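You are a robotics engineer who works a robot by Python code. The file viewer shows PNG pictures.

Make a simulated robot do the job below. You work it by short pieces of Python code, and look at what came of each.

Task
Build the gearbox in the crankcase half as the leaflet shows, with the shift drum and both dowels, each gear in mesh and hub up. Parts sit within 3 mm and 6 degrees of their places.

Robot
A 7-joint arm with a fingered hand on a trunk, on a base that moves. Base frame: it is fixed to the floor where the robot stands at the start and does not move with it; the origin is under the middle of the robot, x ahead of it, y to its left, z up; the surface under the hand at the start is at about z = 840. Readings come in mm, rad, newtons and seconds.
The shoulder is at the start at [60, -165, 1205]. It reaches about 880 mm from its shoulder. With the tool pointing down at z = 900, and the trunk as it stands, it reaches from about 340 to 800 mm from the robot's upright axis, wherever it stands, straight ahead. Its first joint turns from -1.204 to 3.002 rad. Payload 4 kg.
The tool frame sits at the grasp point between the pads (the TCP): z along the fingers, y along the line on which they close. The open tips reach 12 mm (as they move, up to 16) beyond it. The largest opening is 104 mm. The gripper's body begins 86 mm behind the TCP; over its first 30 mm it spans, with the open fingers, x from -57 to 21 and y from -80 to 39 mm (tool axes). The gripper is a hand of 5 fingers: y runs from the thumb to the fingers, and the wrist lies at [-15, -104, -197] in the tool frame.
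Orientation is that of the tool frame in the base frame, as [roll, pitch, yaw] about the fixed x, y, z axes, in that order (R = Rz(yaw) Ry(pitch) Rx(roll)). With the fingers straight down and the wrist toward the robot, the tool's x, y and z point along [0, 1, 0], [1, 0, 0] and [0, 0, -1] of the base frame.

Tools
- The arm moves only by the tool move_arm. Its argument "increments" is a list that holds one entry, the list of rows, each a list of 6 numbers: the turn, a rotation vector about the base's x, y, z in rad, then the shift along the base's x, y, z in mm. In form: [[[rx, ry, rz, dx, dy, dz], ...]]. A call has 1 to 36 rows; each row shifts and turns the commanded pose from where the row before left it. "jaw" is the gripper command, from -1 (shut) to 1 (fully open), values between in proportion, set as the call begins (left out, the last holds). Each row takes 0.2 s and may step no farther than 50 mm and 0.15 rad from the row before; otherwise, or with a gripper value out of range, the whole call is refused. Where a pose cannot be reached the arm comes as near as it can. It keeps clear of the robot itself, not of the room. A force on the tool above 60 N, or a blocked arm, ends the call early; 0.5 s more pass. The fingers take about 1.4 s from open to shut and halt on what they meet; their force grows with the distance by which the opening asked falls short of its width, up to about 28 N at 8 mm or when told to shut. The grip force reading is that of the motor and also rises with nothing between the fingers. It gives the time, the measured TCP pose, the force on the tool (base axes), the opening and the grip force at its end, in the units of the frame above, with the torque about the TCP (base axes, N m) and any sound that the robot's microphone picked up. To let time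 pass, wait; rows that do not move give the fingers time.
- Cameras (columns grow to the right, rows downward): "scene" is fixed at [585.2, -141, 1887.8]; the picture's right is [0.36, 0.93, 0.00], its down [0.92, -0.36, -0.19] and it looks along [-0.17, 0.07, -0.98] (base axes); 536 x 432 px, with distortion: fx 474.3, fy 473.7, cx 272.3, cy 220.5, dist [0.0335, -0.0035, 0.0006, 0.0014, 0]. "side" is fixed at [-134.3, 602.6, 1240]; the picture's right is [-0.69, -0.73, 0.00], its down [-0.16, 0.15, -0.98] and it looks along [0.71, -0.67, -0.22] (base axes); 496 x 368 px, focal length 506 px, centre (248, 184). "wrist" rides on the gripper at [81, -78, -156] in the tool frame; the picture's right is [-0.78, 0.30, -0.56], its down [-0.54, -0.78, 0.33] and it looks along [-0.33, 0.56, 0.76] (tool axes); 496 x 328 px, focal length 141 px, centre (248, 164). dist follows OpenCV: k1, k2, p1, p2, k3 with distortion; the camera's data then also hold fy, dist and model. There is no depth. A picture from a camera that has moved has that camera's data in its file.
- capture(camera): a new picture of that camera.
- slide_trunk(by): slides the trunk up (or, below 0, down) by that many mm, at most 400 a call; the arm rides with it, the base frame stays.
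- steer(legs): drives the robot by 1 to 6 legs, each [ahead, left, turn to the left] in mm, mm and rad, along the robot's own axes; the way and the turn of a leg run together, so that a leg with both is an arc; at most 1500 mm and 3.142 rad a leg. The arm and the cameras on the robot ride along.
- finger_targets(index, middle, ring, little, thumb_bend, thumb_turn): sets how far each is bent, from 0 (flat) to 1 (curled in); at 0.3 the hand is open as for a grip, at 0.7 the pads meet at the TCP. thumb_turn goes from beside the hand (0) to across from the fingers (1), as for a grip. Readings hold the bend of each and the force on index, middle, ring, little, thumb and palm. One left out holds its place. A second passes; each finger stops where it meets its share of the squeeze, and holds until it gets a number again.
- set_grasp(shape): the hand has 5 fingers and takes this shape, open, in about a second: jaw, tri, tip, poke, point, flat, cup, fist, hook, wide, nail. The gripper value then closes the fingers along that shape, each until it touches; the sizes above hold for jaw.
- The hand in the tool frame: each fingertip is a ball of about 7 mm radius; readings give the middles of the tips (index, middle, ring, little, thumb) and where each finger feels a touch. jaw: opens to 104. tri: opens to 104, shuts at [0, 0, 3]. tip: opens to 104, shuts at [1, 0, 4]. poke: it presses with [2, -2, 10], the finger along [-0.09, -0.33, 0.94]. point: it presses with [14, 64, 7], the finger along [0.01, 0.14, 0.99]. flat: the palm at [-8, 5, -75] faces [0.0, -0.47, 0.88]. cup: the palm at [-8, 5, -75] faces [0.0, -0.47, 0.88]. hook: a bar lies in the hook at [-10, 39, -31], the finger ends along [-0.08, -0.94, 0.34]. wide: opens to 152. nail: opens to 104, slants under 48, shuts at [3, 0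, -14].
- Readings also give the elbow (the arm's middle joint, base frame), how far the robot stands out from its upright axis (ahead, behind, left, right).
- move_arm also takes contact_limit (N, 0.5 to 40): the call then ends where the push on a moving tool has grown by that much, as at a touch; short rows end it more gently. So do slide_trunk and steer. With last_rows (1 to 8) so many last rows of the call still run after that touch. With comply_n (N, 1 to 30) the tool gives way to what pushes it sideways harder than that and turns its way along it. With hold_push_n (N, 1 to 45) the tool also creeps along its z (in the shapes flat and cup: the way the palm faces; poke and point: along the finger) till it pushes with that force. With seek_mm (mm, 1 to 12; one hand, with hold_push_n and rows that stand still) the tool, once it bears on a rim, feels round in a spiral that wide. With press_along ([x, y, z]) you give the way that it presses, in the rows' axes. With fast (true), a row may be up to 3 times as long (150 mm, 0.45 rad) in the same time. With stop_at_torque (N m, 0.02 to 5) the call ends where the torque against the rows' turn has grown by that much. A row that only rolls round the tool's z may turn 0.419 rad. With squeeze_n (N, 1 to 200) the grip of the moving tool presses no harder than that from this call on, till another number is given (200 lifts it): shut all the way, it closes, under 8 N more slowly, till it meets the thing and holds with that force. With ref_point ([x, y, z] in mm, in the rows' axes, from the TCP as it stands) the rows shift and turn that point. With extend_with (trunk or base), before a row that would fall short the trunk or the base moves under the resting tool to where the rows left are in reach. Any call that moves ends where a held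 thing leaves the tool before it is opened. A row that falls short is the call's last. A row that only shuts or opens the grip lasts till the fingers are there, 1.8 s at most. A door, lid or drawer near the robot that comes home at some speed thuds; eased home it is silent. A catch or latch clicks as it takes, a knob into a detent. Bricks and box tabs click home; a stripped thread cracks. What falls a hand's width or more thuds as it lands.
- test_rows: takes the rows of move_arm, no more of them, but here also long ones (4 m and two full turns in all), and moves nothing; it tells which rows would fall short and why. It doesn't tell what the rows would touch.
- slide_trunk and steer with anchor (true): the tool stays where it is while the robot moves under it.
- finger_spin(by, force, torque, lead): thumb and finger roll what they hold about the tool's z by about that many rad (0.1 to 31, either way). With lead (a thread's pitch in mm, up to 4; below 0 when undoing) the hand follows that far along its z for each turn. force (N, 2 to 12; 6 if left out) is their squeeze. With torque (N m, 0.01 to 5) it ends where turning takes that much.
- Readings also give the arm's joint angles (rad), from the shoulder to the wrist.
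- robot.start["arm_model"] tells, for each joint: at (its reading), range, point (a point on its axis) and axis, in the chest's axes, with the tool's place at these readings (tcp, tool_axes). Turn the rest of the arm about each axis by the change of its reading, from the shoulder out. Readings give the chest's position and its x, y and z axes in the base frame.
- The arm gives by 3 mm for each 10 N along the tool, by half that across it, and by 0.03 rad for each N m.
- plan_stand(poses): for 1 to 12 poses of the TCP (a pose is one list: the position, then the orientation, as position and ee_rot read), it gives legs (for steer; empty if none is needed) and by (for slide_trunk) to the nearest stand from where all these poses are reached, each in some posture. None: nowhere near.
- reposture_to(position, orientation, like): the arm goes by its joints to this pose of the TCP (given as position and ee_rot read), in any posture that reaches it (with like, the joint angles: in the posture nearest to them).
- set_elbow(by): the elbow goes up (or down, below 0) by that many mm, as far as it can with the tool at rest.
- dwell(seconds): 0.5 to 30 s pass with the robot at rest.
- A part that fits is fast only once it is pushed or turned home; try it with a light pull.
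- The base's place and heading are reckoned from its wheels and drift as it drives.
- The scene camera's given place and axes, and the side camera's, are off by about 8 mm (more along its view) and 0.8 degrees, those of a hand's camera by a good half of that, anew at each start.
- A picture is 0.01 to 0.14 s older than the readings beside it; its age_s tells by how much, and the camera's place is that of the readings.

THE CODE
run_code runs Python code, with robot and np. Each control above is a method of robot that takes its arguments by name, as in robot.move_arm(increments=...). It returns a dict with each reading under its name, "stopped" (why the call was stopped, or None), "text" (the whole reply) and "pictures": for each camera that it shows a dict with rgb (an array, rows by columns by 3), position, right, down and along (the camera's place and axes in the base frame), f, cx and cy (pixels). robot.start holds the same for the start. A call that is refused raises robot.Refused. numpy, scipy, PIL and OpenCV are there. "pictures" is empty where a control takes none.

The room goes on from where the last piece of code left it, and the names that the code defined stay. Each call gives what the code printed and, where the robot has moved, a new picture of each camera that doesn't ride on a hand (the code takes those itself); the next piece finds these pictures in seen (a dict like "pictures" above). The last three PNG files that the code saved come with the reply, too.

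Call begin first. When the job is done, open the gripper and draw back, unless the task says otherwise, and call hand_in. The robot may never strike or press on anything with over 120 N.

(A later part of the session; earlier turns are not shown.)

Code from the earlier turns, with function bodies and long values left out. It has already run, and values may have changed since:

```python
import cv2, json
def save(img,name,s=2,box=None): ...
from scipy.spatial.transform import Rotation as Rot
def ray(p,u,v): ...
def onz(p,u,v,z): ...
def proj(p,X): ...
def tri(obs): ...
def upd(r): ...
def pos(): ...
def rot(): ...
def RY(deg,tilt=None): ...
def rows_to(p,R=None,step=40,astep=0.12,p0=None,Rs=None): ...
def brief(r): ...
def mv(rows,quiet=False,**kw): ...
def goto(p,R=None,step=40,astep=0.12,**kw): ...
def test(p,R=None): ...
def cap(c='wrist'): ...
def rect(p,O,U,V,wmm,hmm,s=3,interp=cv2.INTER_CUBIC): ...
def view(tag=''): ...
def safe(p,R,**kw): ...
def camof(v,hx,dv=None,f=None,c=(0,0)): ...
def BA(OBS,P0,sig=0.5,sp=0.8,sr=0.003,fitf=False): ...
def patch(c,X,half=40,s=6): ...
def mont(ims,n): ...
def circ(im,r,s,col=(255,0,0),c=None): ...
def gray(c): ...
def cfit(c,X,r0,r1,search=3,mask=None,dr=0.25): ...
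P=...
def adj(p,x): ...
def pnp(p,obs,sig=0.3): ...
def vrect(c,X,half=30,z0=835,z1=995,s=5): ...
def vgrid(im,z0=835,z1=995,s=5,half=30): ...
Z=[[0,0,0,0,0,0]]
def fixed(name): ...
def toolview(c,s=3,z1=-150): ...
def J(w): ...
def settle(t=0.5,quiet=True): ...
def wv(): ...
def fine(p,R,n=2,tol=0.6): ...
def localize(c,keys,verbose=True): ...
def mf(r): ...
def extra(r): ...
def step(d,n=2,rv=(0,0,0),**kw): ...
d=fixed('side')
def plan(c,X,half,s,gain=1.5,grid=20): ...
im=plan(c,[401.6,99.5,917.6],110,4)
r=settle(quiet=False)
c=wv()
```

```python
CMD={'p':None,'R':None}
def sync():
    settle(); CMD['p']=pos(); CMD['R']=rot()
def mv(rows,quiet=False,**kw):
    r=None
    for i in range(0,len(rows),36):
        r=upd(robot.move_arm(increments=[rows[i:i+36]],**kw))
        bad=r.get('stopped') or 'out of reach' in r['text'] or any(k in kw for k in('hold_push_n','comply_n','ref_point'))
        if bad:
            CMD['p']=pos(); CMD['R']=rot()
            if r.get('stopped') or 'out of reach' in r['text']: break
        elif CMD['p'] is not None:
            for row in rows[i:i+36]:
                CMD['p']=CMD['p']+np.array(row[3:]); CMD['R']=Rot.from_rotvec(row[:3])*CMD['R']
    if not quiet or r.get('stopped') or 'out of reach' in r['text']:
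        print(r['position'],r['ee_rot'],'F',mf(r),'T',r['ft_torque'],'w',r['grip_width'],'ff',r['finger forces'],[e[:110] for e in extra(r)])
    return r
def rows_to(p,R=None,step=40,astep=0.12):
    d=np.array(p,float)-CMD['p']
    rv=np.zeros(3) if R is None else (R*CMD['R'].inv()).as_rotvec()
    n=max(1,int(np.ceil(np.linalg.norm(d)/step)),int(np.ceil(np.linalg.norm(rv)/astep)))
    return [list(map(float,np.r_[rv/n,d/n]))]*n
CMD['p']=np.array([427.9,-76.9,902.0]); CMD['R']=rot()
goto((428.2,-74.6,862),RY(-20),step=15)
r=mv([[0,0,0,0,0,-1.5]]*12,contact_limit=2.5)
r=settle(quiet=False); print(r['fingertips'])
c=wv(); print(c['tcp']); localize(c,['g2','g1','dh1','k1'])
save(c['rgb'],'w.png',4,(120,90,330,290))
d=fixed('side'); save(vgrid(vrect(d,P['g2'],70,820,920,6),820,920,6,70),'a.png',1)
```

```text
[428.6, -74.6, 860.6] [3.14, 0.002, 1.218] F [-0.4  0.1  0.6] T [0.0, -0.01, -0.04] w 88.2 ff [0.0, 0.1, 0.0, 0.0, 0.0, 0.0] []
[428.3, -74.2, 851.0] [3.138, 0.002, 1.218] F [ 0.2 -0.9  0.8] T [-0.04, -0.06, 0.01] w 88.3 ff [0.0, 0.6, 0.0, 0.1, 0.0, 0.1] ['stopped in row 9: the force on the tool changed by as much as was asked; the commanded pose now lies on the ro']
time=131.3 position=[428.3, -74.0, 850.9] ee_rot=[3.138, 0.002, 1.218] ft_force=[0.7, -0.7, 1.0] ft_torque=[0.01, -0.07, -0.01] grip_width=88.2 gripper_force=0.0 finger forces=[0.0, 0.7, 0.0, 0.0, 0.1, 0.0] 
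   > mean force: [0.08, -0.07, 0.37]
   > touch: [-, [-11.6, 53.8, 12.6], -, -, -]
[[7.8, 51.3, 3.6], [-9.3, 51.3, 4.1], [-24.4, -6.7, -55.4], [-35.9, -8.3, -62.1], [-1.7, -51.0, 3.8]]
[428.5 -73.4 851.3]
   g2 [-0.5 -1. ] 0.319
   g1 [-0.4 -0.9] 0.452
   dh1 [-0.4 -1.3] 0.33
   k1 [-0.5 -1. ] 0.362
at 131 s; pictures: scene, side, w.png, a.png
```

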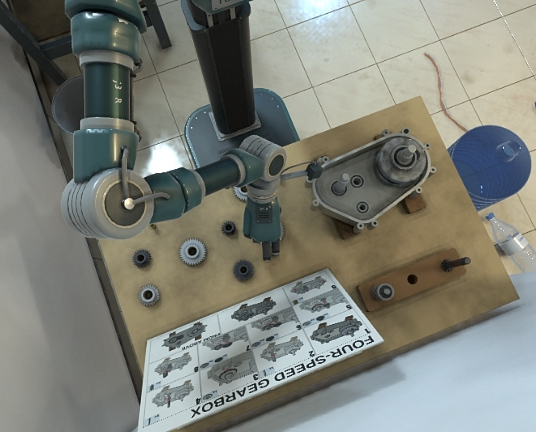

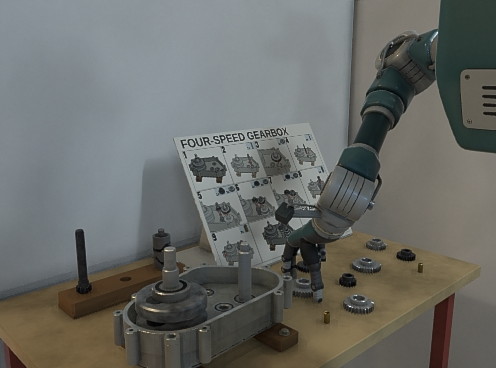

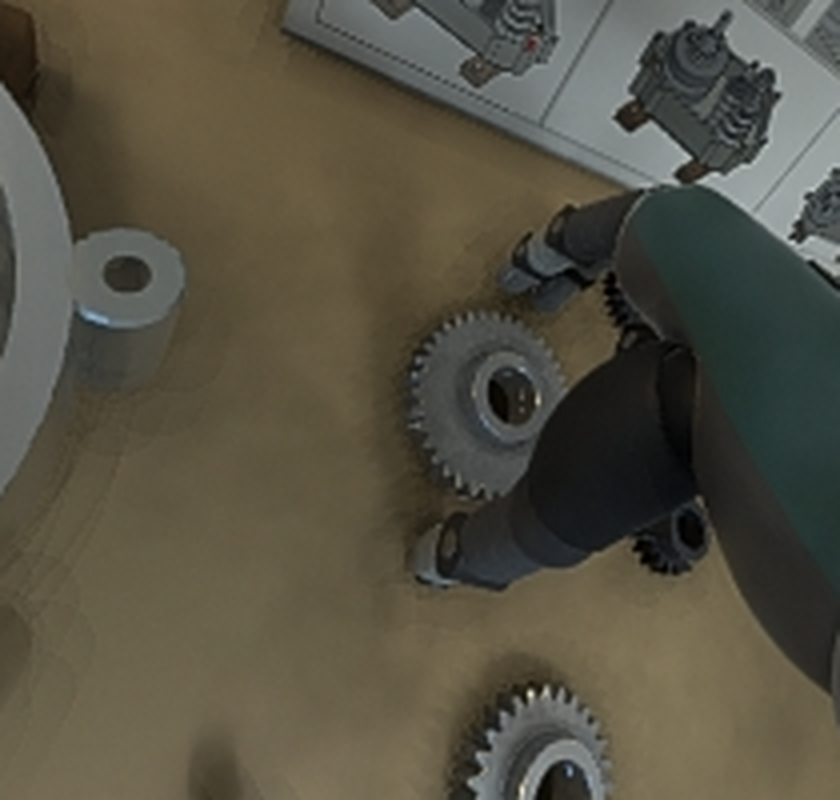

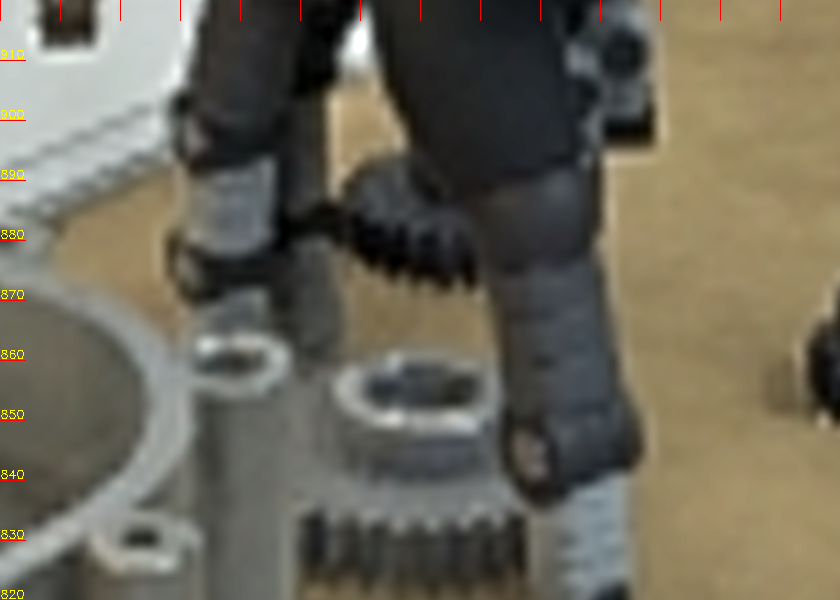

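```python
mv([[0,0,0,-0.3,-1.3,0.3]]+Z)
r=mv(Z*3,jaw=-1,squeeze_n=18); print(r['fingertips'], [l for l in r['text'].split('\n') if l.startswith('touch')])
r=mv(Z*4); print(r['fingertips'], [l for l in r['text'].split('\n') if l.startswith('touch')])
r=mv([[0,0,0,0,0,4]]*5+Z*2); print(r['fingertips'], [l for l in r['text'].split('\n') if l.startswith('touch')])
c=wv()
save(c['rgb'],'w.png',4,(120,90,330,290))
d=fixed('side'); save(vgrid(vrect(d,P['g2'],70,820,920,6),820,920,6,70),'a.png',1)
```

```text
[428.5, -73.0, 852.0] [3.136, 0.004, 1.22] F [0.2 0.8 1.2] T [-0.03, -0.06, 0.02] w 88.9 ff [0.0, 1.6, 0.0, 0.1, 0.0, 0.0] []
[428.2, -73.2, 851.8] [3.138, 0.004, 1.22] F [ 0.4 -0.1  1.4] T [0.02, -0.01, 0.02] w 58.1 ff [8.0, 9.1, 0.1, 0.0, 17.4, 0.0] []
[[9.1, 35.9, 4.0], [-9.3, 35.4, 4.0], [-24.9, -7.0, -58.4], [-36.5, -7.7, -65.3], [0.3, -37.7, 3.1]] ['touch: [[7.2, 31.7, 4.3], [-9.2, 31.4, 4.2], -, -, [0.0, -34.0, 3.3]]']
[428.2, -73.5, 851.8] [3.14, 0.003, 1.218] F [0.4 1.  1. ] T [0.01, 0.0, 0.01] w 56.4 ff [8.8, 11.3, 0.0, 0.0, 18.6, 0.0] []
[[10.5, 34.5, 4.7], [-9.2, 35.0, 3.9], [-24.4, -5.0, -65.0], [-37.1, -5.5, -70.2], [0.3, -37.7, 3.1]] ['touch: [[7.0, 30.7, 4.2], [-8.8, 32.1, 4.6], -, -, [-0.3, -34.2, 2.6]]']
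[427.5, -73.1, 872.0] [3.14, 0.003, 1.218] F [-0.1 -0.1 -2.1] T [0.0, 0.03, -0.01] w 56.3 ff [8.6, 10.8, 0.0, 0.0, 18.2, 0.1] []
[[9.2, 34.6, 3.9], [-9.2, 35.0, 3.9], [-24.7, -5.1, -66.1], [-37.1, -4.8, -69.5], [0.3, -37.7, 3.1]] ['touch: [[7.1, 30.2, 3.5], [-7.8, 31.9, 3.9], -, -, [-0.1, -33.3, 2.6]]']
at 137 s; pictures: scene, side, w.png, a.png
```

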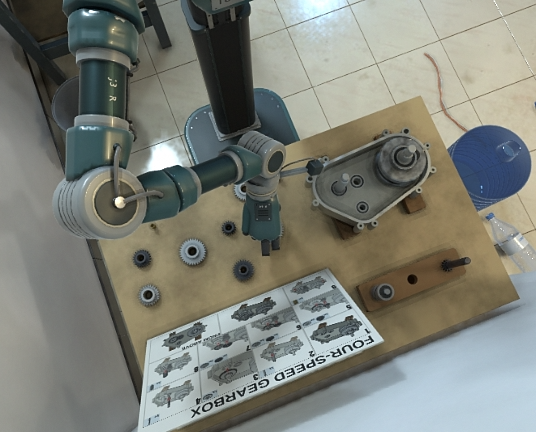

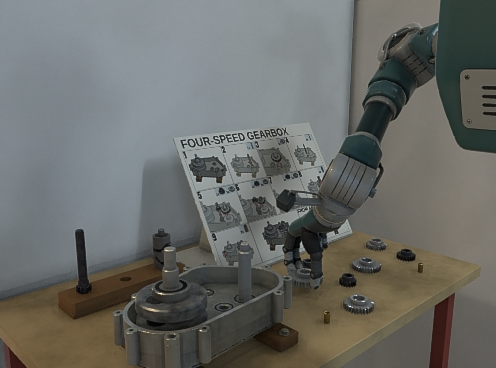

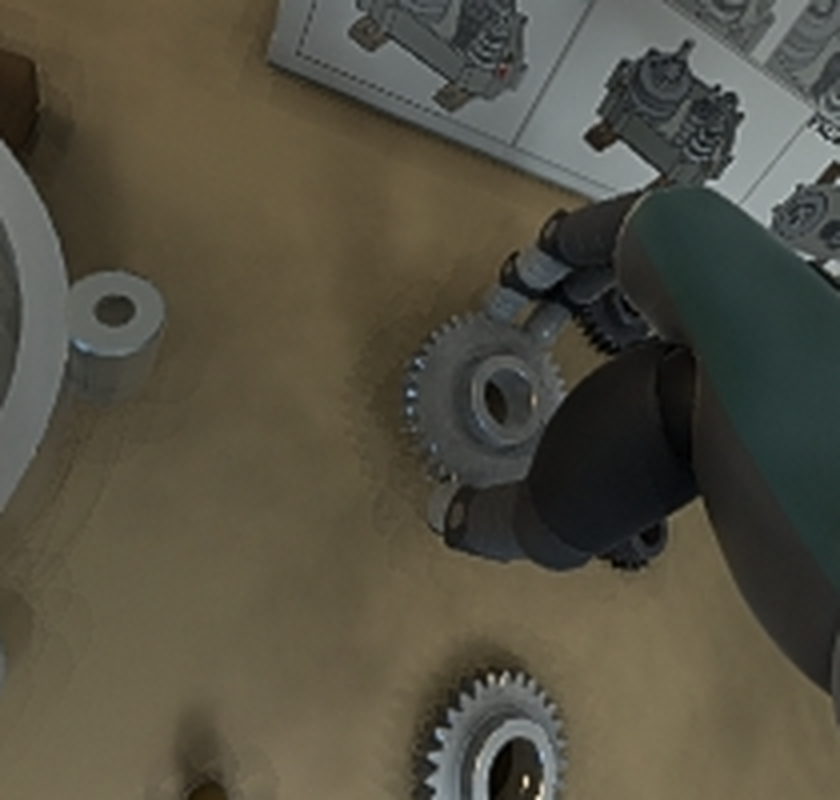

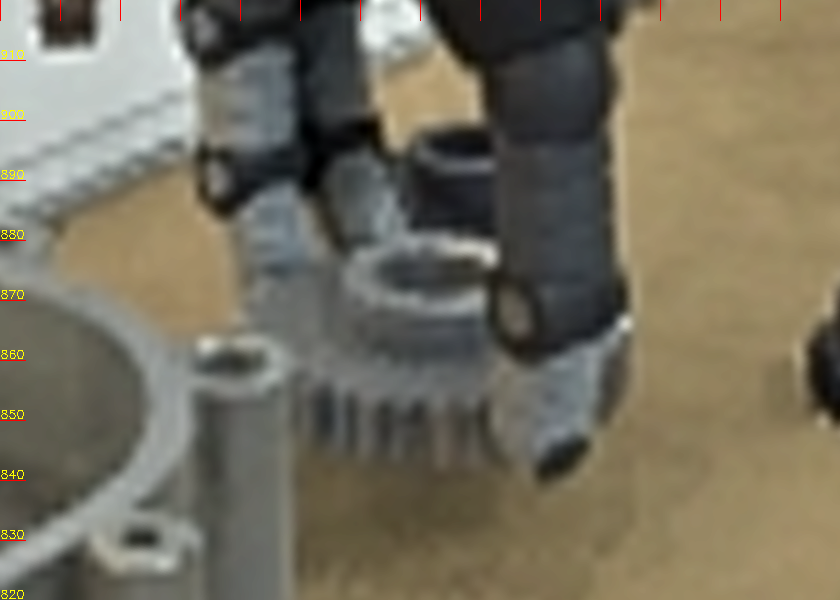

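```python
def inhand(c,zt,rr,search=4):
    X=c['tcp']+[0,0,zt]
    Y,s,_=cfit(c,X,*rr,search=search)
    return Y,s
Y,s=inhand(c,3.3,(7,15.5)); print('in hand',c['R'].inv().apply(Y-c['tcp']),s)
goto((428,-74,1015),RY(-20),step=25)
goto((401.6,99.5,1015),RY(-20),step=25)
goto((401.6,99.5,1001),RY(-20),step=25)
settle()
def look(target,zt,rr,keys,half=45):
    c=wv(); off=localize(c,keys,False); o=np.median(off,axis=0)
    Y,s=inhand(c,zt,rr)
    e=Y[:2]-o-np.array(target)[:2]
    print('tcp',c['tcp'],'cmd',CMD['p'],'offs',off.tolist() and np.round(off,1).tolist(),'\n in hand',c['R'].inv().apply(Y-c['tcp']),round(s,2),' ERR',e)
    im=plan(c,Y,half,8,1.7); 
    for q in rr: circ(im,q,8)
    save(im,'w.png',1)
    d=fixed('side'); z=int(c['tcp'][2]/10)*10; save(vgrid(vrect(d,target,60,z-70,z+40,6),z-70,z+40,6,60),'a.png',1)
    return e,c
e,c=look(P['b1'],3.3,(7,15.5),['b2','b3','k0','k2','dh1'])
```

```text
in hand [-1.7 -0.9 -3.3] 0.18492228777060726
[428.5, -74.0, 1018.3] [3.139, 0.003, 1.228] F [ 1.  0. -2.] T [0.01, -0.01, 0.01] w 56.3 ff [9.7, 11.7, 0.1, 0.1, 18.8, 0.1] []
[403.7, 102.0, 1015.7] [-3.139, 0.002, 1.227] F [-0.1  0.  -2.5] T [-0.02, -0.02, 0.02] w 54.3 ff [10.7, 11.6, 0.0, 0.0, 19.3, 0.0] []
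[403.3, 102.0, 1002.8] [-3.14, 0.001, 1.227] F [-0.3  1.1 -2.4] T [0.0, 0.01, -0.03] w 54.3 ff [10.8, 11.6, 0.0, 0.0, 19.4, 0.0] []
tcp [ 403.7  101.7 1002.9] cmd [ 401.6   99.5 1001. ] offs [[0.4, 0.8], [0.3, 0.9], [0.2, 0.8], [0.4, 0.6], [3.0, -0.5]] 
 in hand [-1.8 -1.  -3.3] 0.13  ERR [0.1 0. ]
at 143 s; pictures: scene, side, w.png, a.png
```

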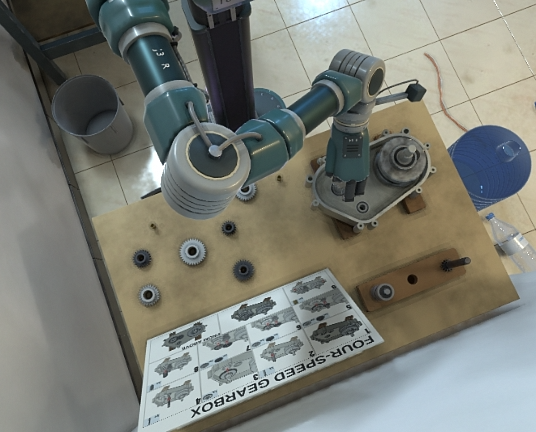

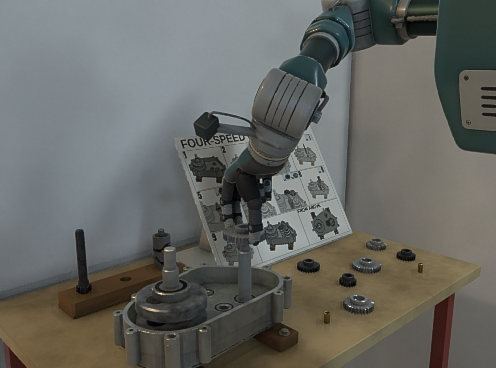

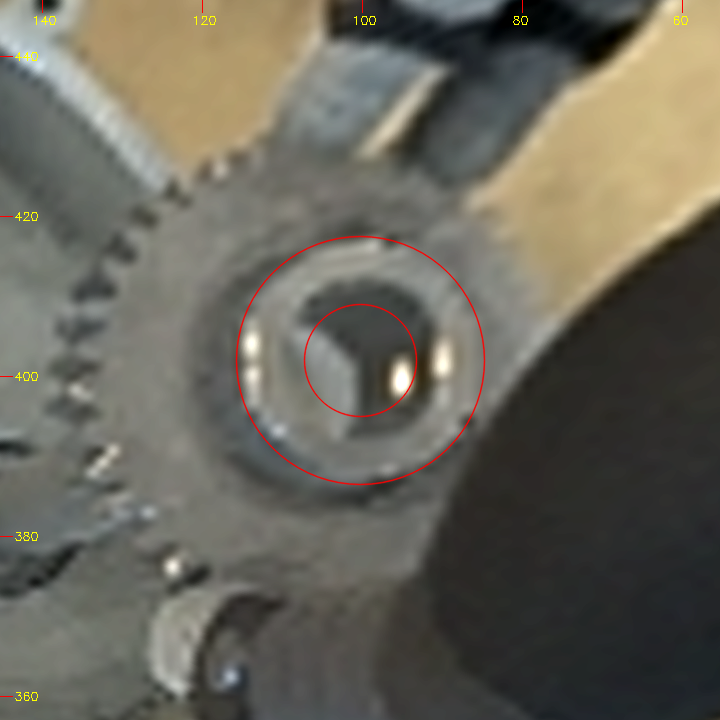

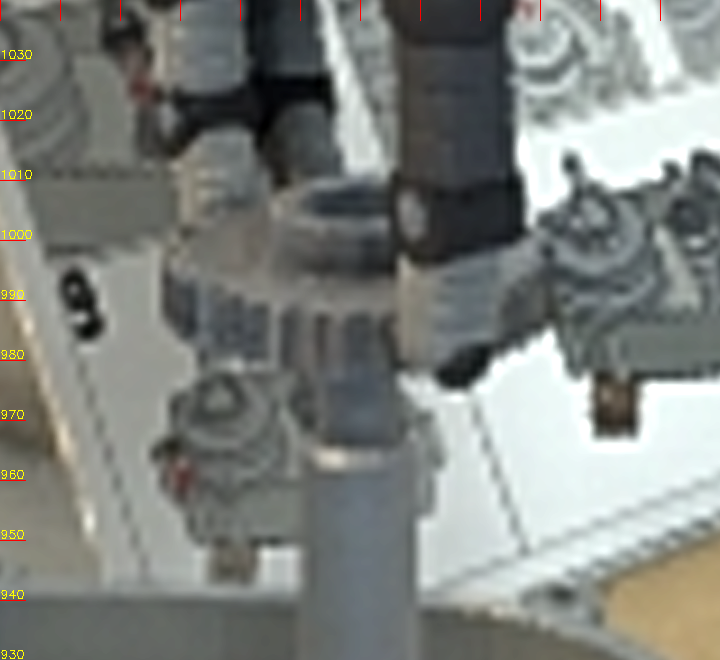

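```python
r=mv([[0,0,0,0,0,-3]]*14,contact_limit=5)
if not r['stopped']:
    r=mv([[0,0,0,0,0,-4]]*10,contact_limit=5)
r=settle(quiet=False)
e,c=look(P['b1'],3.3,(7,15.5),['b2','b3','k0','k2','dh1'],70)
```

```text
[403.2, 100.5, 959.3] [-3.139, 0.002, 1.227] F [ 0.2  0.3 -2.1] T [-0.06, 0.01, 0.0] w 54.0 ff [10.8, 11.4, 0.0, 0.1, 19.1, 0.1] []
[402.8, 100.8, 918.6] [-3.139, 0.002, 1.227] F [ 0.  -0.2 -2.4] T [0.01, -0.01, 0.01] w 54.7 ff [11.1, 11.2, 0.0, 0.1, 19.2, 0.1] []
time=148.8 position=[402.6, 100.8, 918.6] ee_rot=[-3.14, 0.002, 1.227] ft_force=[-0.1, 0.0, -2.9] ft_torque=[0.03, -0.04, 0.02] grip_width=54.7 gripper_force=18.0 finger forces=[11.2, 11.3, 0.0, 0.0, 19.0, 0.1] 
   > mean force: [0.97, -0.1, -2.08]
   > touch: [[5.9, 30.8, 4.1], [-7.2, 32.1, 3.7], -, -, [-0.1, -33.7, 3.3]]
tcp [402.1 100.8 919.1] cmd [401.6  99.5 919. ] offs [[-0.8, 0.4], [-0.9, 0.5], [-0.8, 0.3], [-1.1, 0.5], [-2.1, -0.4]] 
 in hand [-2.3 -1.3 -3.3] 0.02  ERR [-0.5 -0.8]
at 149 s; pictures: scene, side, w.png, a.png
```

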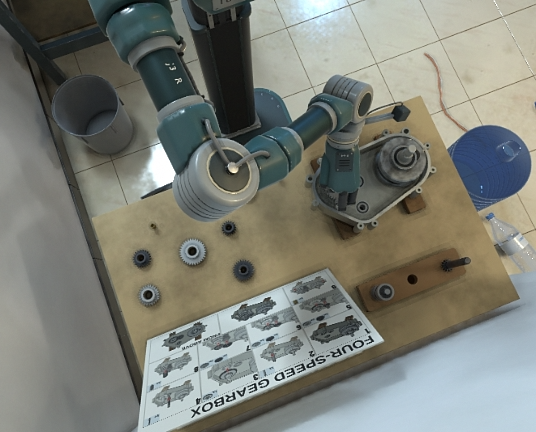

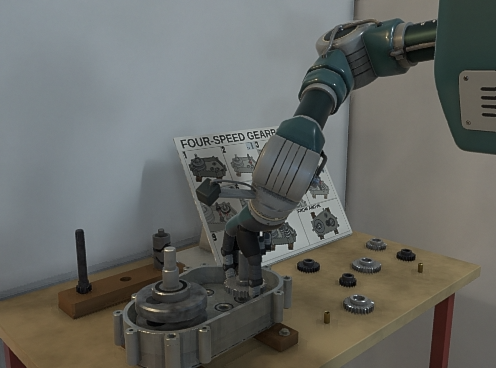

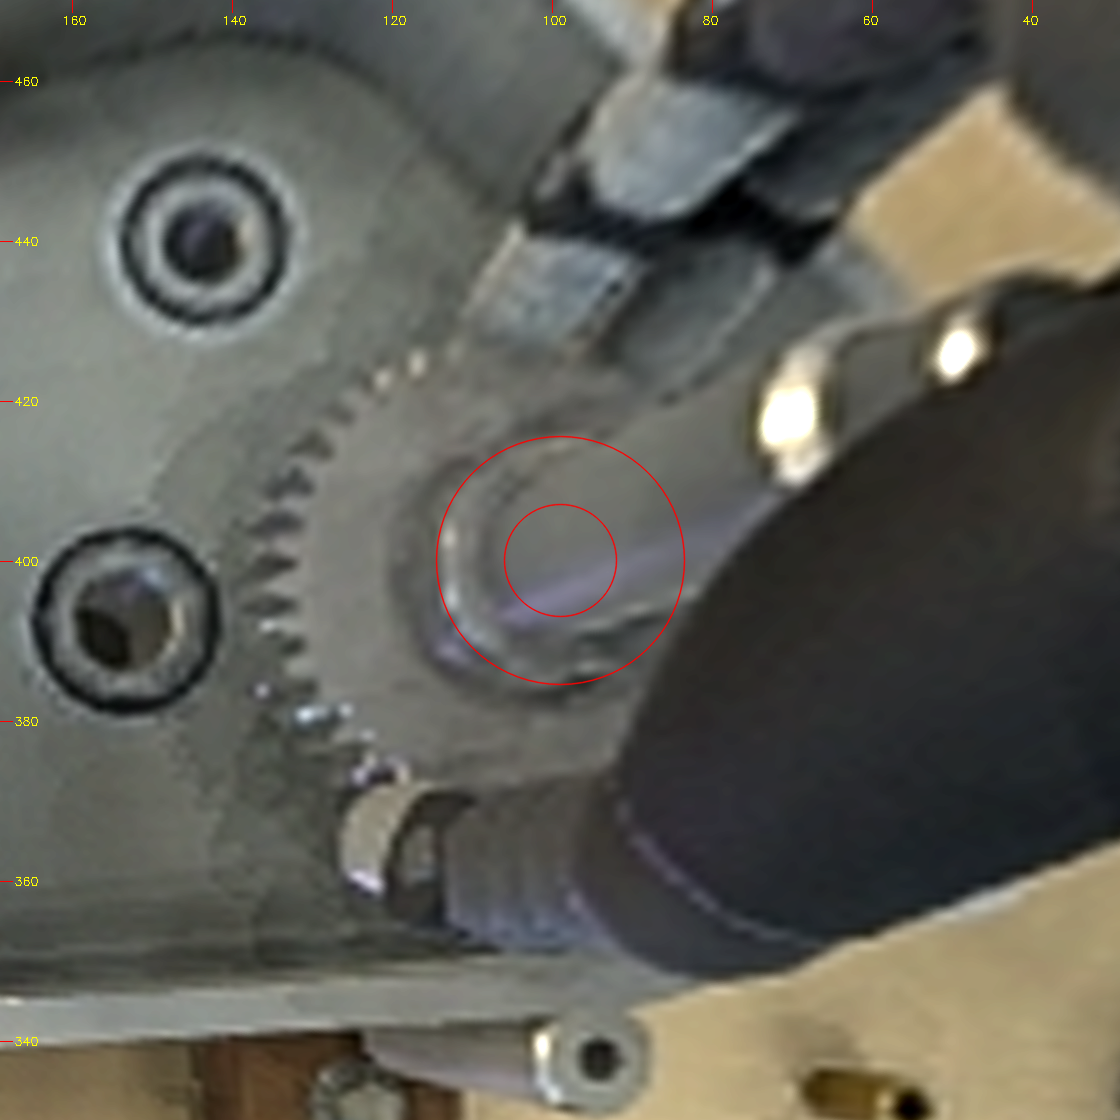

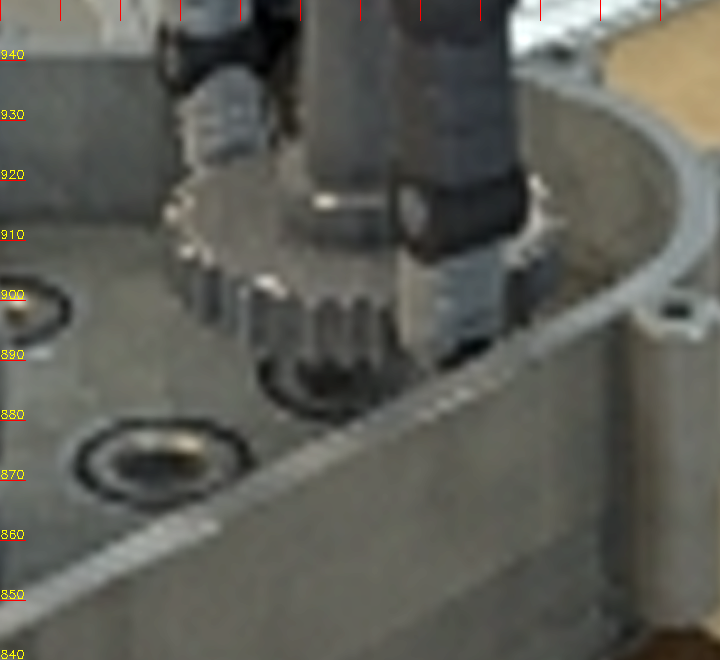

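```python
r=mv([[0,0,0,0,0,-2]]*4,contact_limit=3)
r=mv(Z*4,jaw=J(67))
r=mv([[0,0,0,0,0,8]]*4,contact_limit=5)
r=mv([[0,0,0,0,0,20]]*4,contact_limit=5)
settle()
c=wv(); off=localize(c,['b2','b3','k0','k2'])
save(plan(c,[401.6,110,899],60,8),'w.png',1)
d=fixed('side'); save(vgrid(vrect(d,P['b1'],60,870,1000,6),870,1000,6,60),'a.png',1)
```

```text
[402.2, 100.2, 914.4] [-3.14, 0.001, 1.227] F [-1.6  0.1  2.6] T [-0.01, 0.0, -0.02] w 27.1 ff [2.8, 3.3, 0.0, 0.0, 7.3, 0.0] ['stopped in row 4: the force on the tool changed by as much as was asked; the commanded pose now lies on the ro']
[400.8, 101.0, 917.7] [3.138, 0.0, 1.228] F [-1.5  1.1  1. ] T [-0.11, -0.12, 0.02] w 66.7 ff [0.0, 3.4, 0.1, 0.0, 0.0, 0.0] []
[401.8, 99.8, 943.6] [3.141, 0.0, 1.226] F [1.2 0.3 0. ] T [-0.01, 0.02, -0.03] w 66.5 ff [0.0, 0.0, 0.0, 0.1, 0.0, 0.1] []
[401.0, 100.7, 1025.3] [3.141, 0.002, 1.226] F [-0.6  0.1  0. ] T [0.02, 0.0, -0.01] w 66.5 ff [0.0, 0.0, 0.0, 0.0, 0.0, 0.0] []
   b2 [-0.2  0.7] 0.539
   b3 [-0.1  0.6] 0.574
   k0 [-0.1  0.5] 0.203
   k2 [-0.5  0.7] 0.24
at 159 s; pictures: scene, side, w.png, a.png
```

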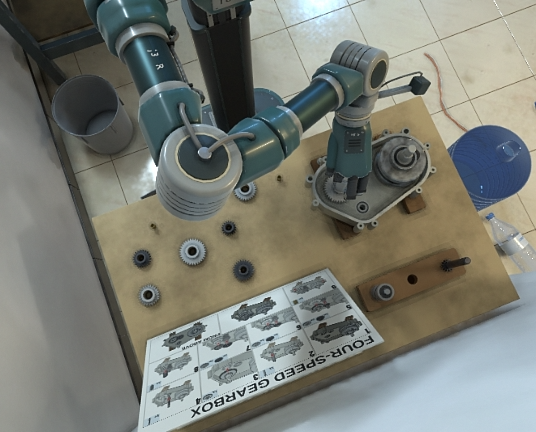

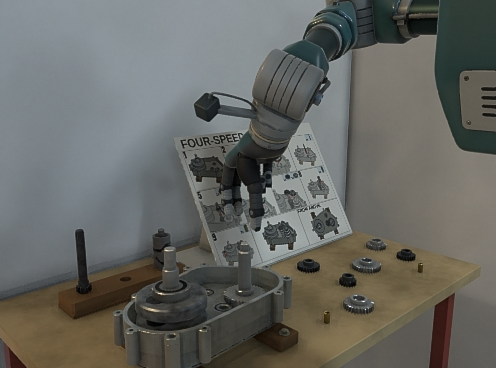

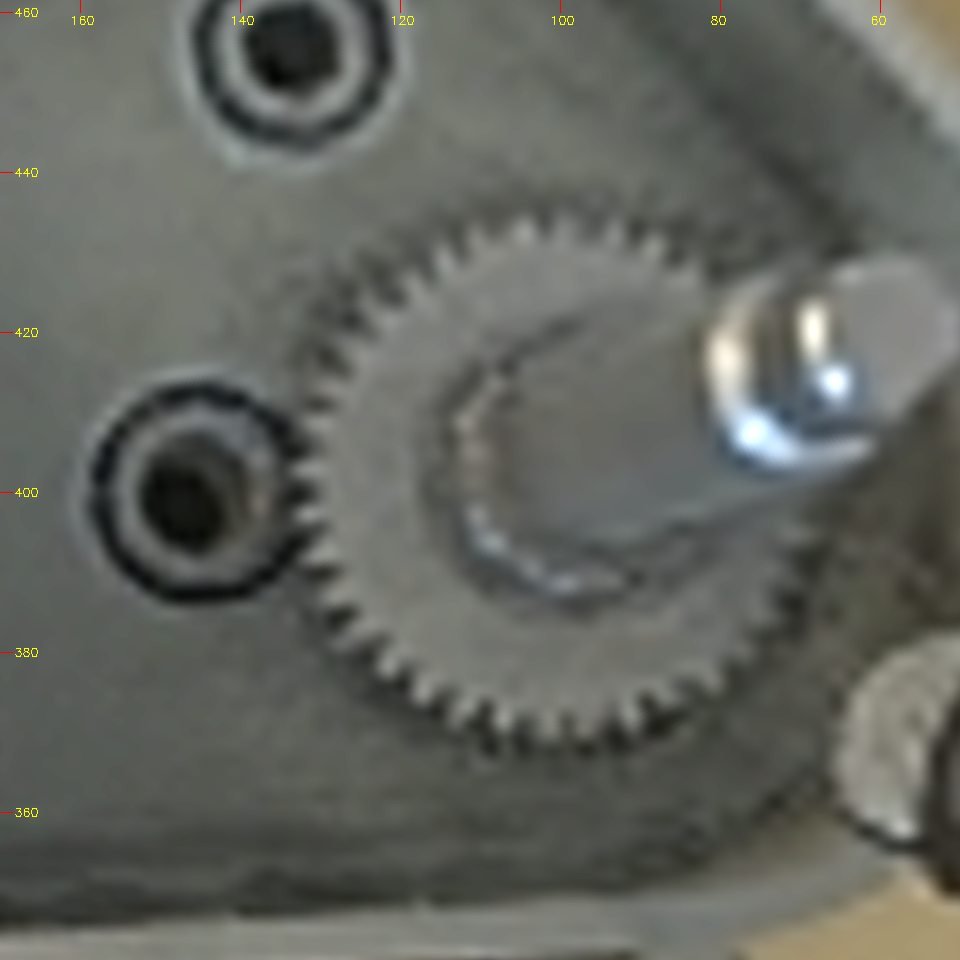

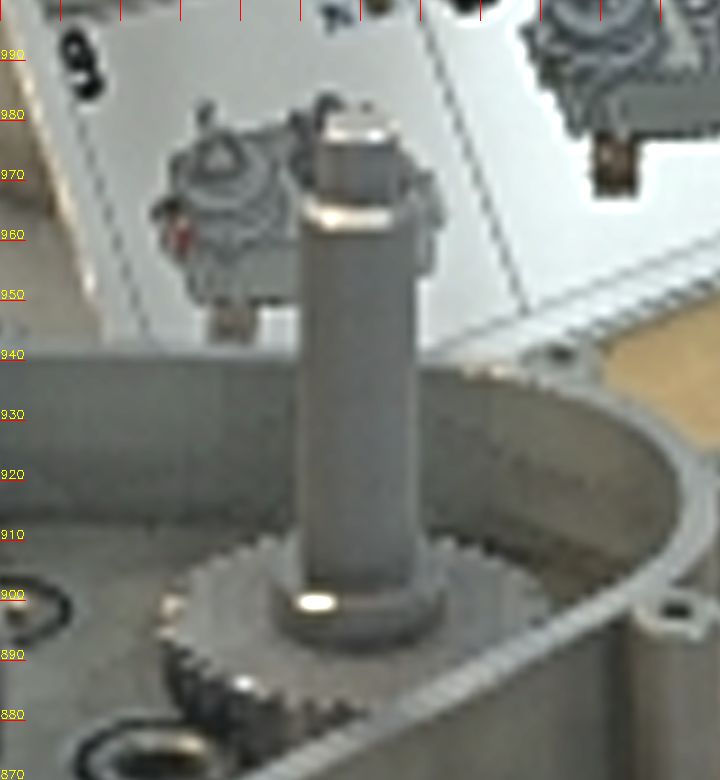

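```python
sync()
goto((450,120,1050),RY(0),quiet=True)
mv(Z,jaw=J(40),quiet=True)
safe((600,230,1050),RY(10),quiet=True)
safe((639.5,252,1005),RY(10),quiet=True)
r=settle(quiet=False)
c=wv(); d=fixed('side'); print(c['tcp'],CMD['p']); localize(c,['b3','k2'])
Y,s,_=cfit(c,P['sh1'],4,8.5); print('top',Y,s)
save(mont([vgrid(vrect(cc,P['sh1'],40,840,1020),840,1020,5,40) for cc in (c,d)],2),'a.png',1)
save(circ(plan(c,Y,30,10),7,10),'w.png',1)
```

```text
time=166.2 position=[641.2, 248.5, 1004.4] ee_rot=[-3.14, 0.003, 1.746] ft_force=[0.7, 0.1, 0.2] ft_torque=[0.0, -0.01, 0.02] grip_width=39.7 gripper_force=0.1 finger forces=[0.1, 0.0, 0.1, 0.0, 0.1, 0.0] 
   > mean force: [-0.17, -0.09, -0.06]
[ 640.1  248.5 1004.3] [ 639.5  252.  1005. ]
top [641.7 250.8 977.5] 0.11942384083626292
at 166 s; pictures: scene, side, a.png, w.png
```

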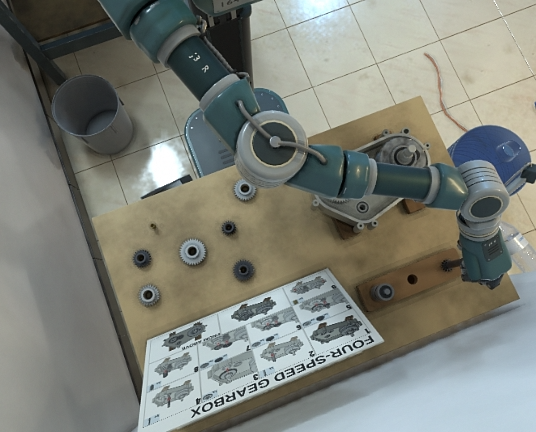

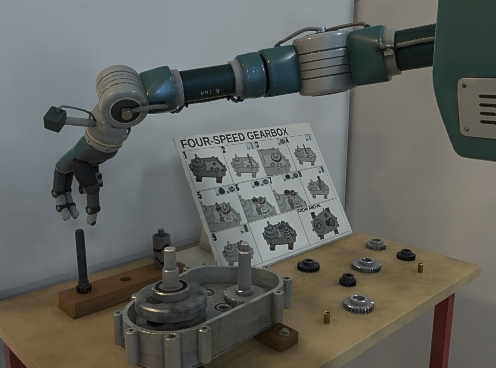

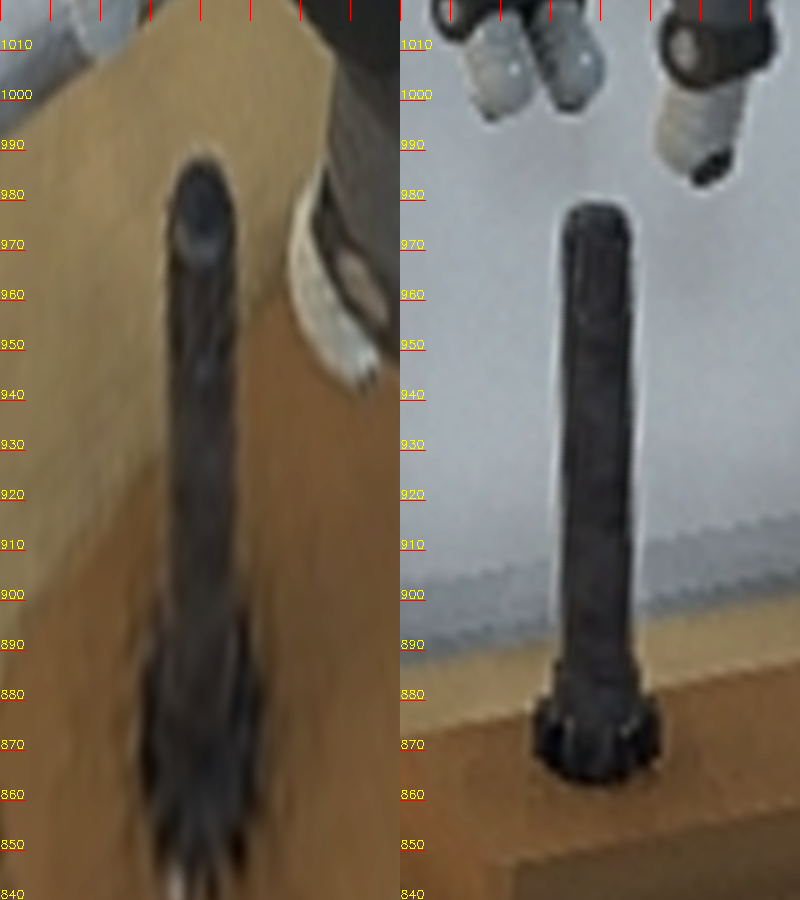

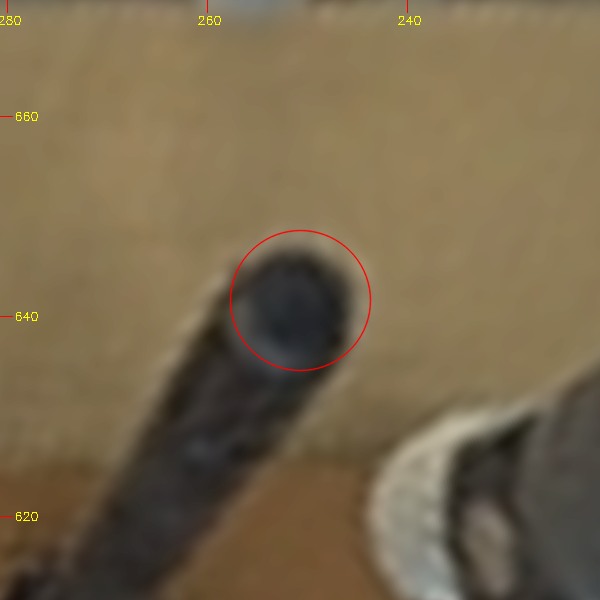

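```python
def resync(c):
    CMD['p']=c['tcp'].copy(); CMD['R']=c['R']
def tch(r): return [l for l in r['text'].split('\n') if l.startswith('touch')]
resync(c)
goto((640,251.3,985),RY(10),step=10)
r=goto((640,251.3,957),RY(10),step=10,contact_limit=4)
settle(); c=wv(); print(c['tcp'])
r=mv(Z*8,jaw=-1,squeeze_n=18); print(tch(r))
r=mv([[0,0,0,0,0,5]]*8,contact_limit=8)
r=mv([[0,0,0,0,0,20]]*3)
r=safe((540,200,1057),RY(10))
r=settle(quiet=False)
c=wv(); d=fixed('side')
X=c['tcp']; print(X)
save(mont([vgrid(vrect(cc,X,40,920,1100),920,1100,5,40) for cc in (c,d)],2),'a.png',1)
```

```text
[640.8, 253.7, 986.1] [-3.141, -0.002, 1.746] F [-0.2  0.8 -0.6] T [-0.03, -0.03, -0.03] w 39.7 ff [0.0, 0.1, 0.1, 0.0, 0.1, 0.1] []
[640.4, 254.0, 956.6] [3.14, -0.002, 1.746] F [-0.2 -0.8  0.4] T [0.04, 0.01, -0.01] w 39.7 ff [0.0, 0.1, 0.0, 0.0, 0.0, 0.0] []
[640.6 254.3 956.8]
[640.6, 254.0, 956.3] [3.14, -0.002, 1.746] F [ 0.   0.  -0.1] T [0.0, -0.05, 0.0] w 5.8 ff [5.7, 9.8, 0.0, 0.0, 13.6, 0.0] []
['touch: [[5.1, 2.3, 2.6], [-6.6, 5.6, 4.2], -, -, [0.0, -7.5, 4.1]]']
[640.5, 254.1, 997.8] [3.14, -0.002, 1.746] F [ 0.1  0.4 -2.8] T [0.01, 0.01, 0.0] w 5.0 ff [10.7, 20.4, 0.1, 0.1, 15.2, 0.0] []
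[640.1, 252.7, 1058.2] [3.14, -0.002, 1.744] F [ 0.3 -0.3 -2.4] T [0.01, -0.04, 0.0] w 4.5 ff [13.1, 22.8, 0.0, 0.0, 14.9, 0.0] []
[539.9, 202.0, 1057.9] [-3.141, -0.002, 1.746] F [ 0.8  0.  -2.4] T [-0.04, 0.01, 0.02] w 4.4 ff [4.0, 15.6, 0.0, 0.1, 12.6, 0.1] []
time=178.6 position=[539.7, 202.0, 1057.9] ee_rot=[3.14, -0.002, 1.746] ft_force=[0.2, -0.3, -2.0] ft_torque=[0.01, 0.02, -0.02] grip_width=4.3 gripper_force=18.0 finger forces=[2.8, 14.5, 0.1, 0.0, 12.4, 0.0] 
   > mean force: [-0.12, -0.14, -1.96]
   > touch: [[2.7, 3.4, 0.8], [-9.2, 8.1, 3.8], -, -, [-3.3, -3.9, 2.4]]
[ 539.5  202.5 1057.1]
at 179 s; pictures: scene, side, a.png
```

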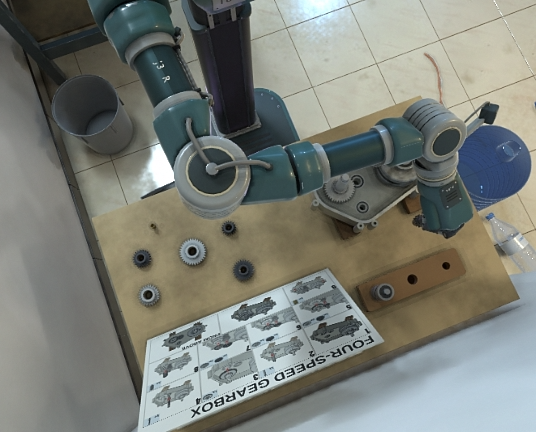

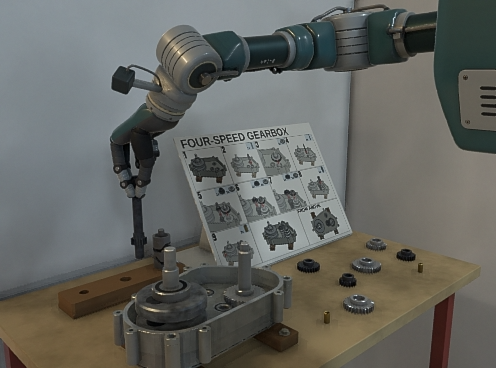

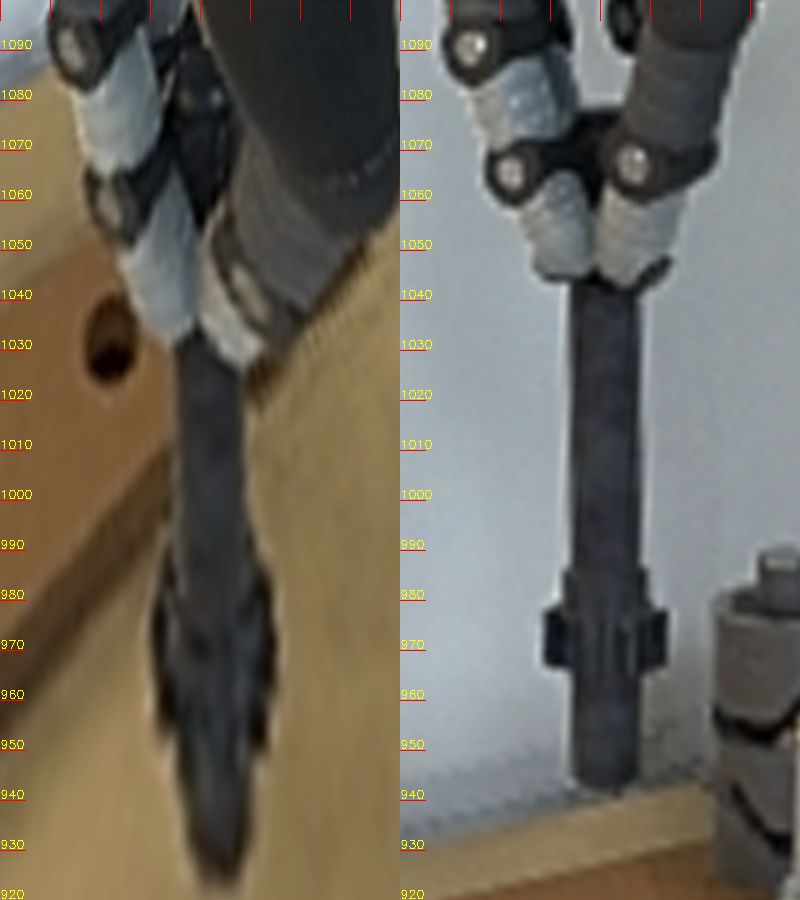

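```python
print(CMD['p'])
r=settle(1.5); print(r['finger forces'],r['fingertips'],tch(r),r['grip_width'])
r=safe((540,200,1000),RY(10),step=15,quiet=True); print(r['finger forces'],r['fingertips'],tch(r),r['grip_width'])
r=safe((540,200,1000),RY(-60),astep=0.08,quiet=True)
r=settle(); print(r['position'],r['finger forces'],r['fingertips'],tch(r),r['grip_width'])
c=wv(); d=fixed('side');s=fixed('scene')
X=c['tcp']; print(X)
save(mont([vgrid(vrect(cc,X,40,860,1040),860,1040,5,40) for cc in (c,d,s)],3),'a.png',1)
```

```text
[ 540.  200. 1057.]
[12.9, 19.4, 0.0, 0.1, 11.8, 0.1] [[6.5, -1.4, 0.4], [-4.8, 15.1, 4.6], [-24.8, -5.1, -65.3], [-37.1, -5.8, -70.3], [-3.5, -8.2, 2.6]] ['touch: [[3.3, 1.4, 3.0], [-5.3, 11.6, 4.7], -, -, [-4.0, -4.0, 1.5]]'] 4.3
[3.8, 15.2, 0.0, 0.0, 12.0, 0.0] [[8.2, 2.3, 2.9], [-9.1, 11.5, 3.4], [-24.8, -5.1, -65.3], [-37.1, -5.8, -70.3], [4.8, -7.7, 1.3]] ['touch: [[3.2, 1.1, 2.8], [-7.3, 6.9, 3.5], -, -, [0.9, -3.6, 2.3]]'] 3.9
[540.6, 203.2, 1000.8] [0.0, 12.3, 0.1, 0.0, 14.2, 0.0] [[7.4, 2.5, 1.8], [-11.1, 9.0, 3.9], [-24.8, -5.1, -65.3], [-37.1, -5.8, -70.3], [6.1, -5.5, 1.2]] ['touch: [-, [-8.5, 5.1, 4.7], -, -, [2.4, -3.2, 2.5]]'] 3.9
[ 540.1  203.4 1001.1]
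at 186 s; pictures: scene, side, a.png
```

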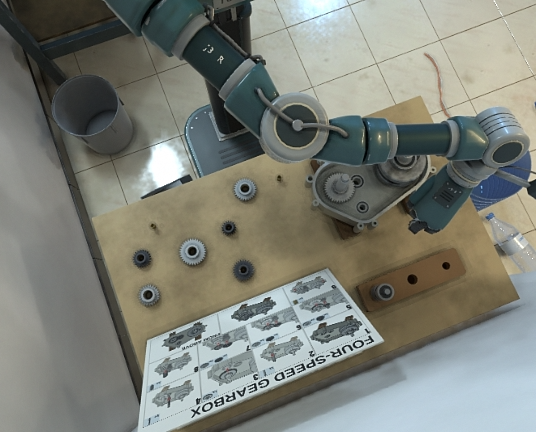

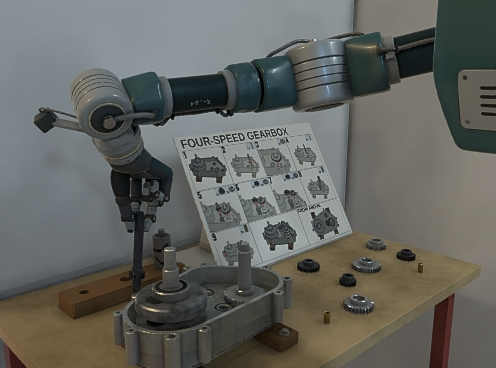

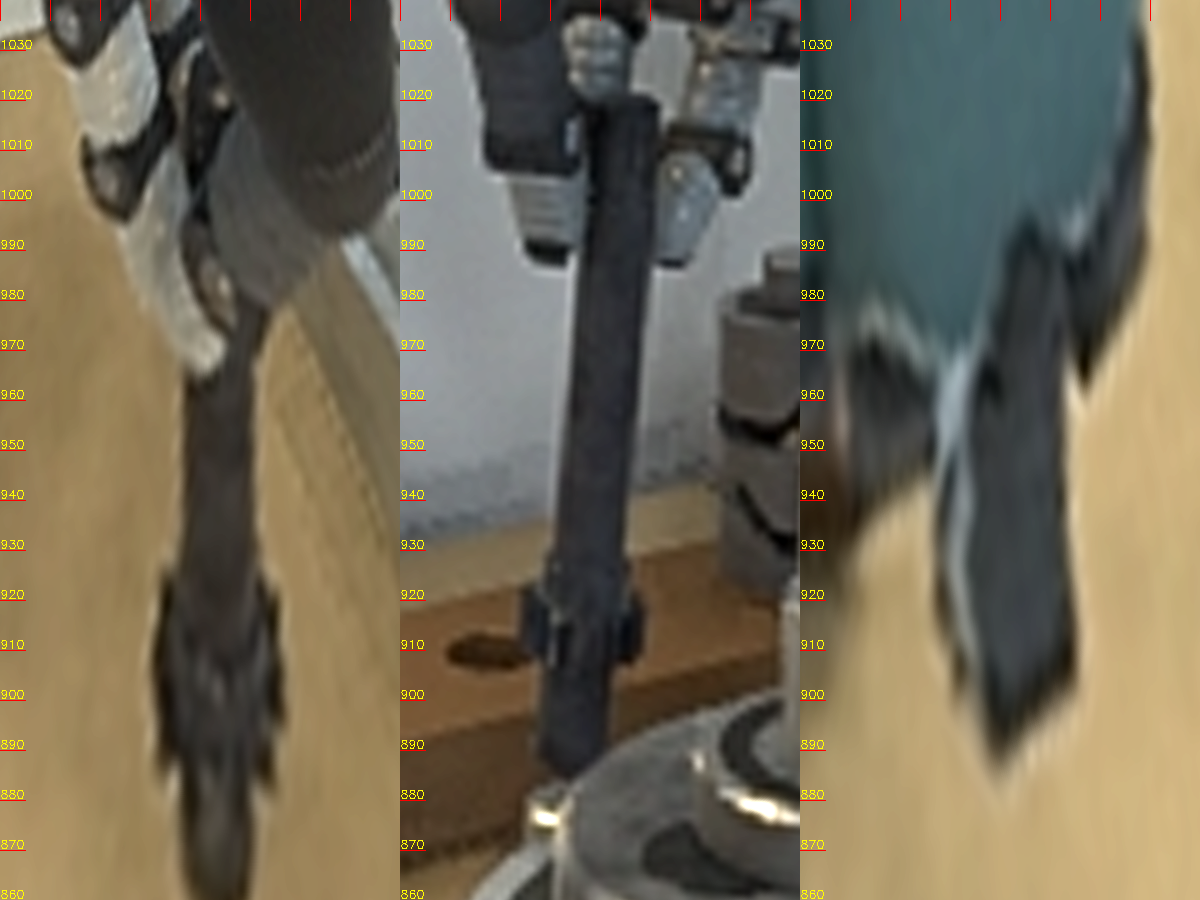

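```python
ax_t=np.array([0.062,-0.049,1.0]); ax_t/=np.linalg.norm(ax_t)
bot_t=np.array([2.3,-7.1,115.0])
def upright(R,ax_t):
    a=R.apply(ax_t); v=np.cross(a,[0,0,-1.]); s=np.linalg.norm(v)
    return Rot.from_rotvec(v/s*np.arcsin(s))*R
Rt=upright(RY(-40),ax_t)
tp=np.array([401.7,142.3,928])-Rt.apply(bot_t); print(tp)
rows=rows_to((540,200,1045),None,step=23)
mv(rows,quiet=True)
r=goto(tp,Rt,step=35); print(tch(r))
r=goto(tp-[0,0,22],Rt,step=12); 
r=settle(); print(r['position'],r['finger forces'],r['fingertips'],tch(r),r['grip_width'])
c=wv(); d=fixed('side');s=fixed('scene')
print(c['tcp']); localize(c,['b3','k2','k0'])
save(mont([vgrid(vrect(cc,P['b2'],40,870,1050),870,1050,5,40) for cc in (c,d,s)],3),'a.png',1)
```

```text
[ 405.9  145.  1043.1]
[407.7, 147.6, 1043.7] [3.091, 0.059, 0.884] F [ 0.3 -0.2 -2.5] T [0.02, -0.01, 0.02] w 3.9 ff [0.0, 12.1, 0.0, 0.0, 14.5, 0.1] []
['touch: [-, [-9.6, 4.0, 4.0], -, -, [4.3, -3.5, 2.0]]']
[406.7, 148.0, 1022.6] [3.093, 0.061, 0.885] F [-0.5  0.8 -2.9] T [-0.01, 0.01, 0.01] w 3.9 ff [0.0, 12.1, 0.0, 0.1, 14.5, 0.0] []
[406.9, 148.2, 1022.7] [0.0, 12.1, 0.1, 0.1, 14.5, 0.0] [[7.4, 2.5, 1.8], [-10.4, 8.5, 3.6], [-24.8, -5.1, -65.3], [-37.1, -5.8, -70.3], [6.1, -5.5, 1.2]] ['touch: [-, [-9.0, 4.7, 4.5], -, -, [4.6, -3.1, 2.0]]'] 3.9
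[ 406.   147.6 1022.5]
   b3 [-0.6 -0.1] 0.442
   k2 [-0.4 -0.3] 0.165
   k0 [-0.3  0.1] 0.209
at 191 s; pictures: scene, side, a.png
```

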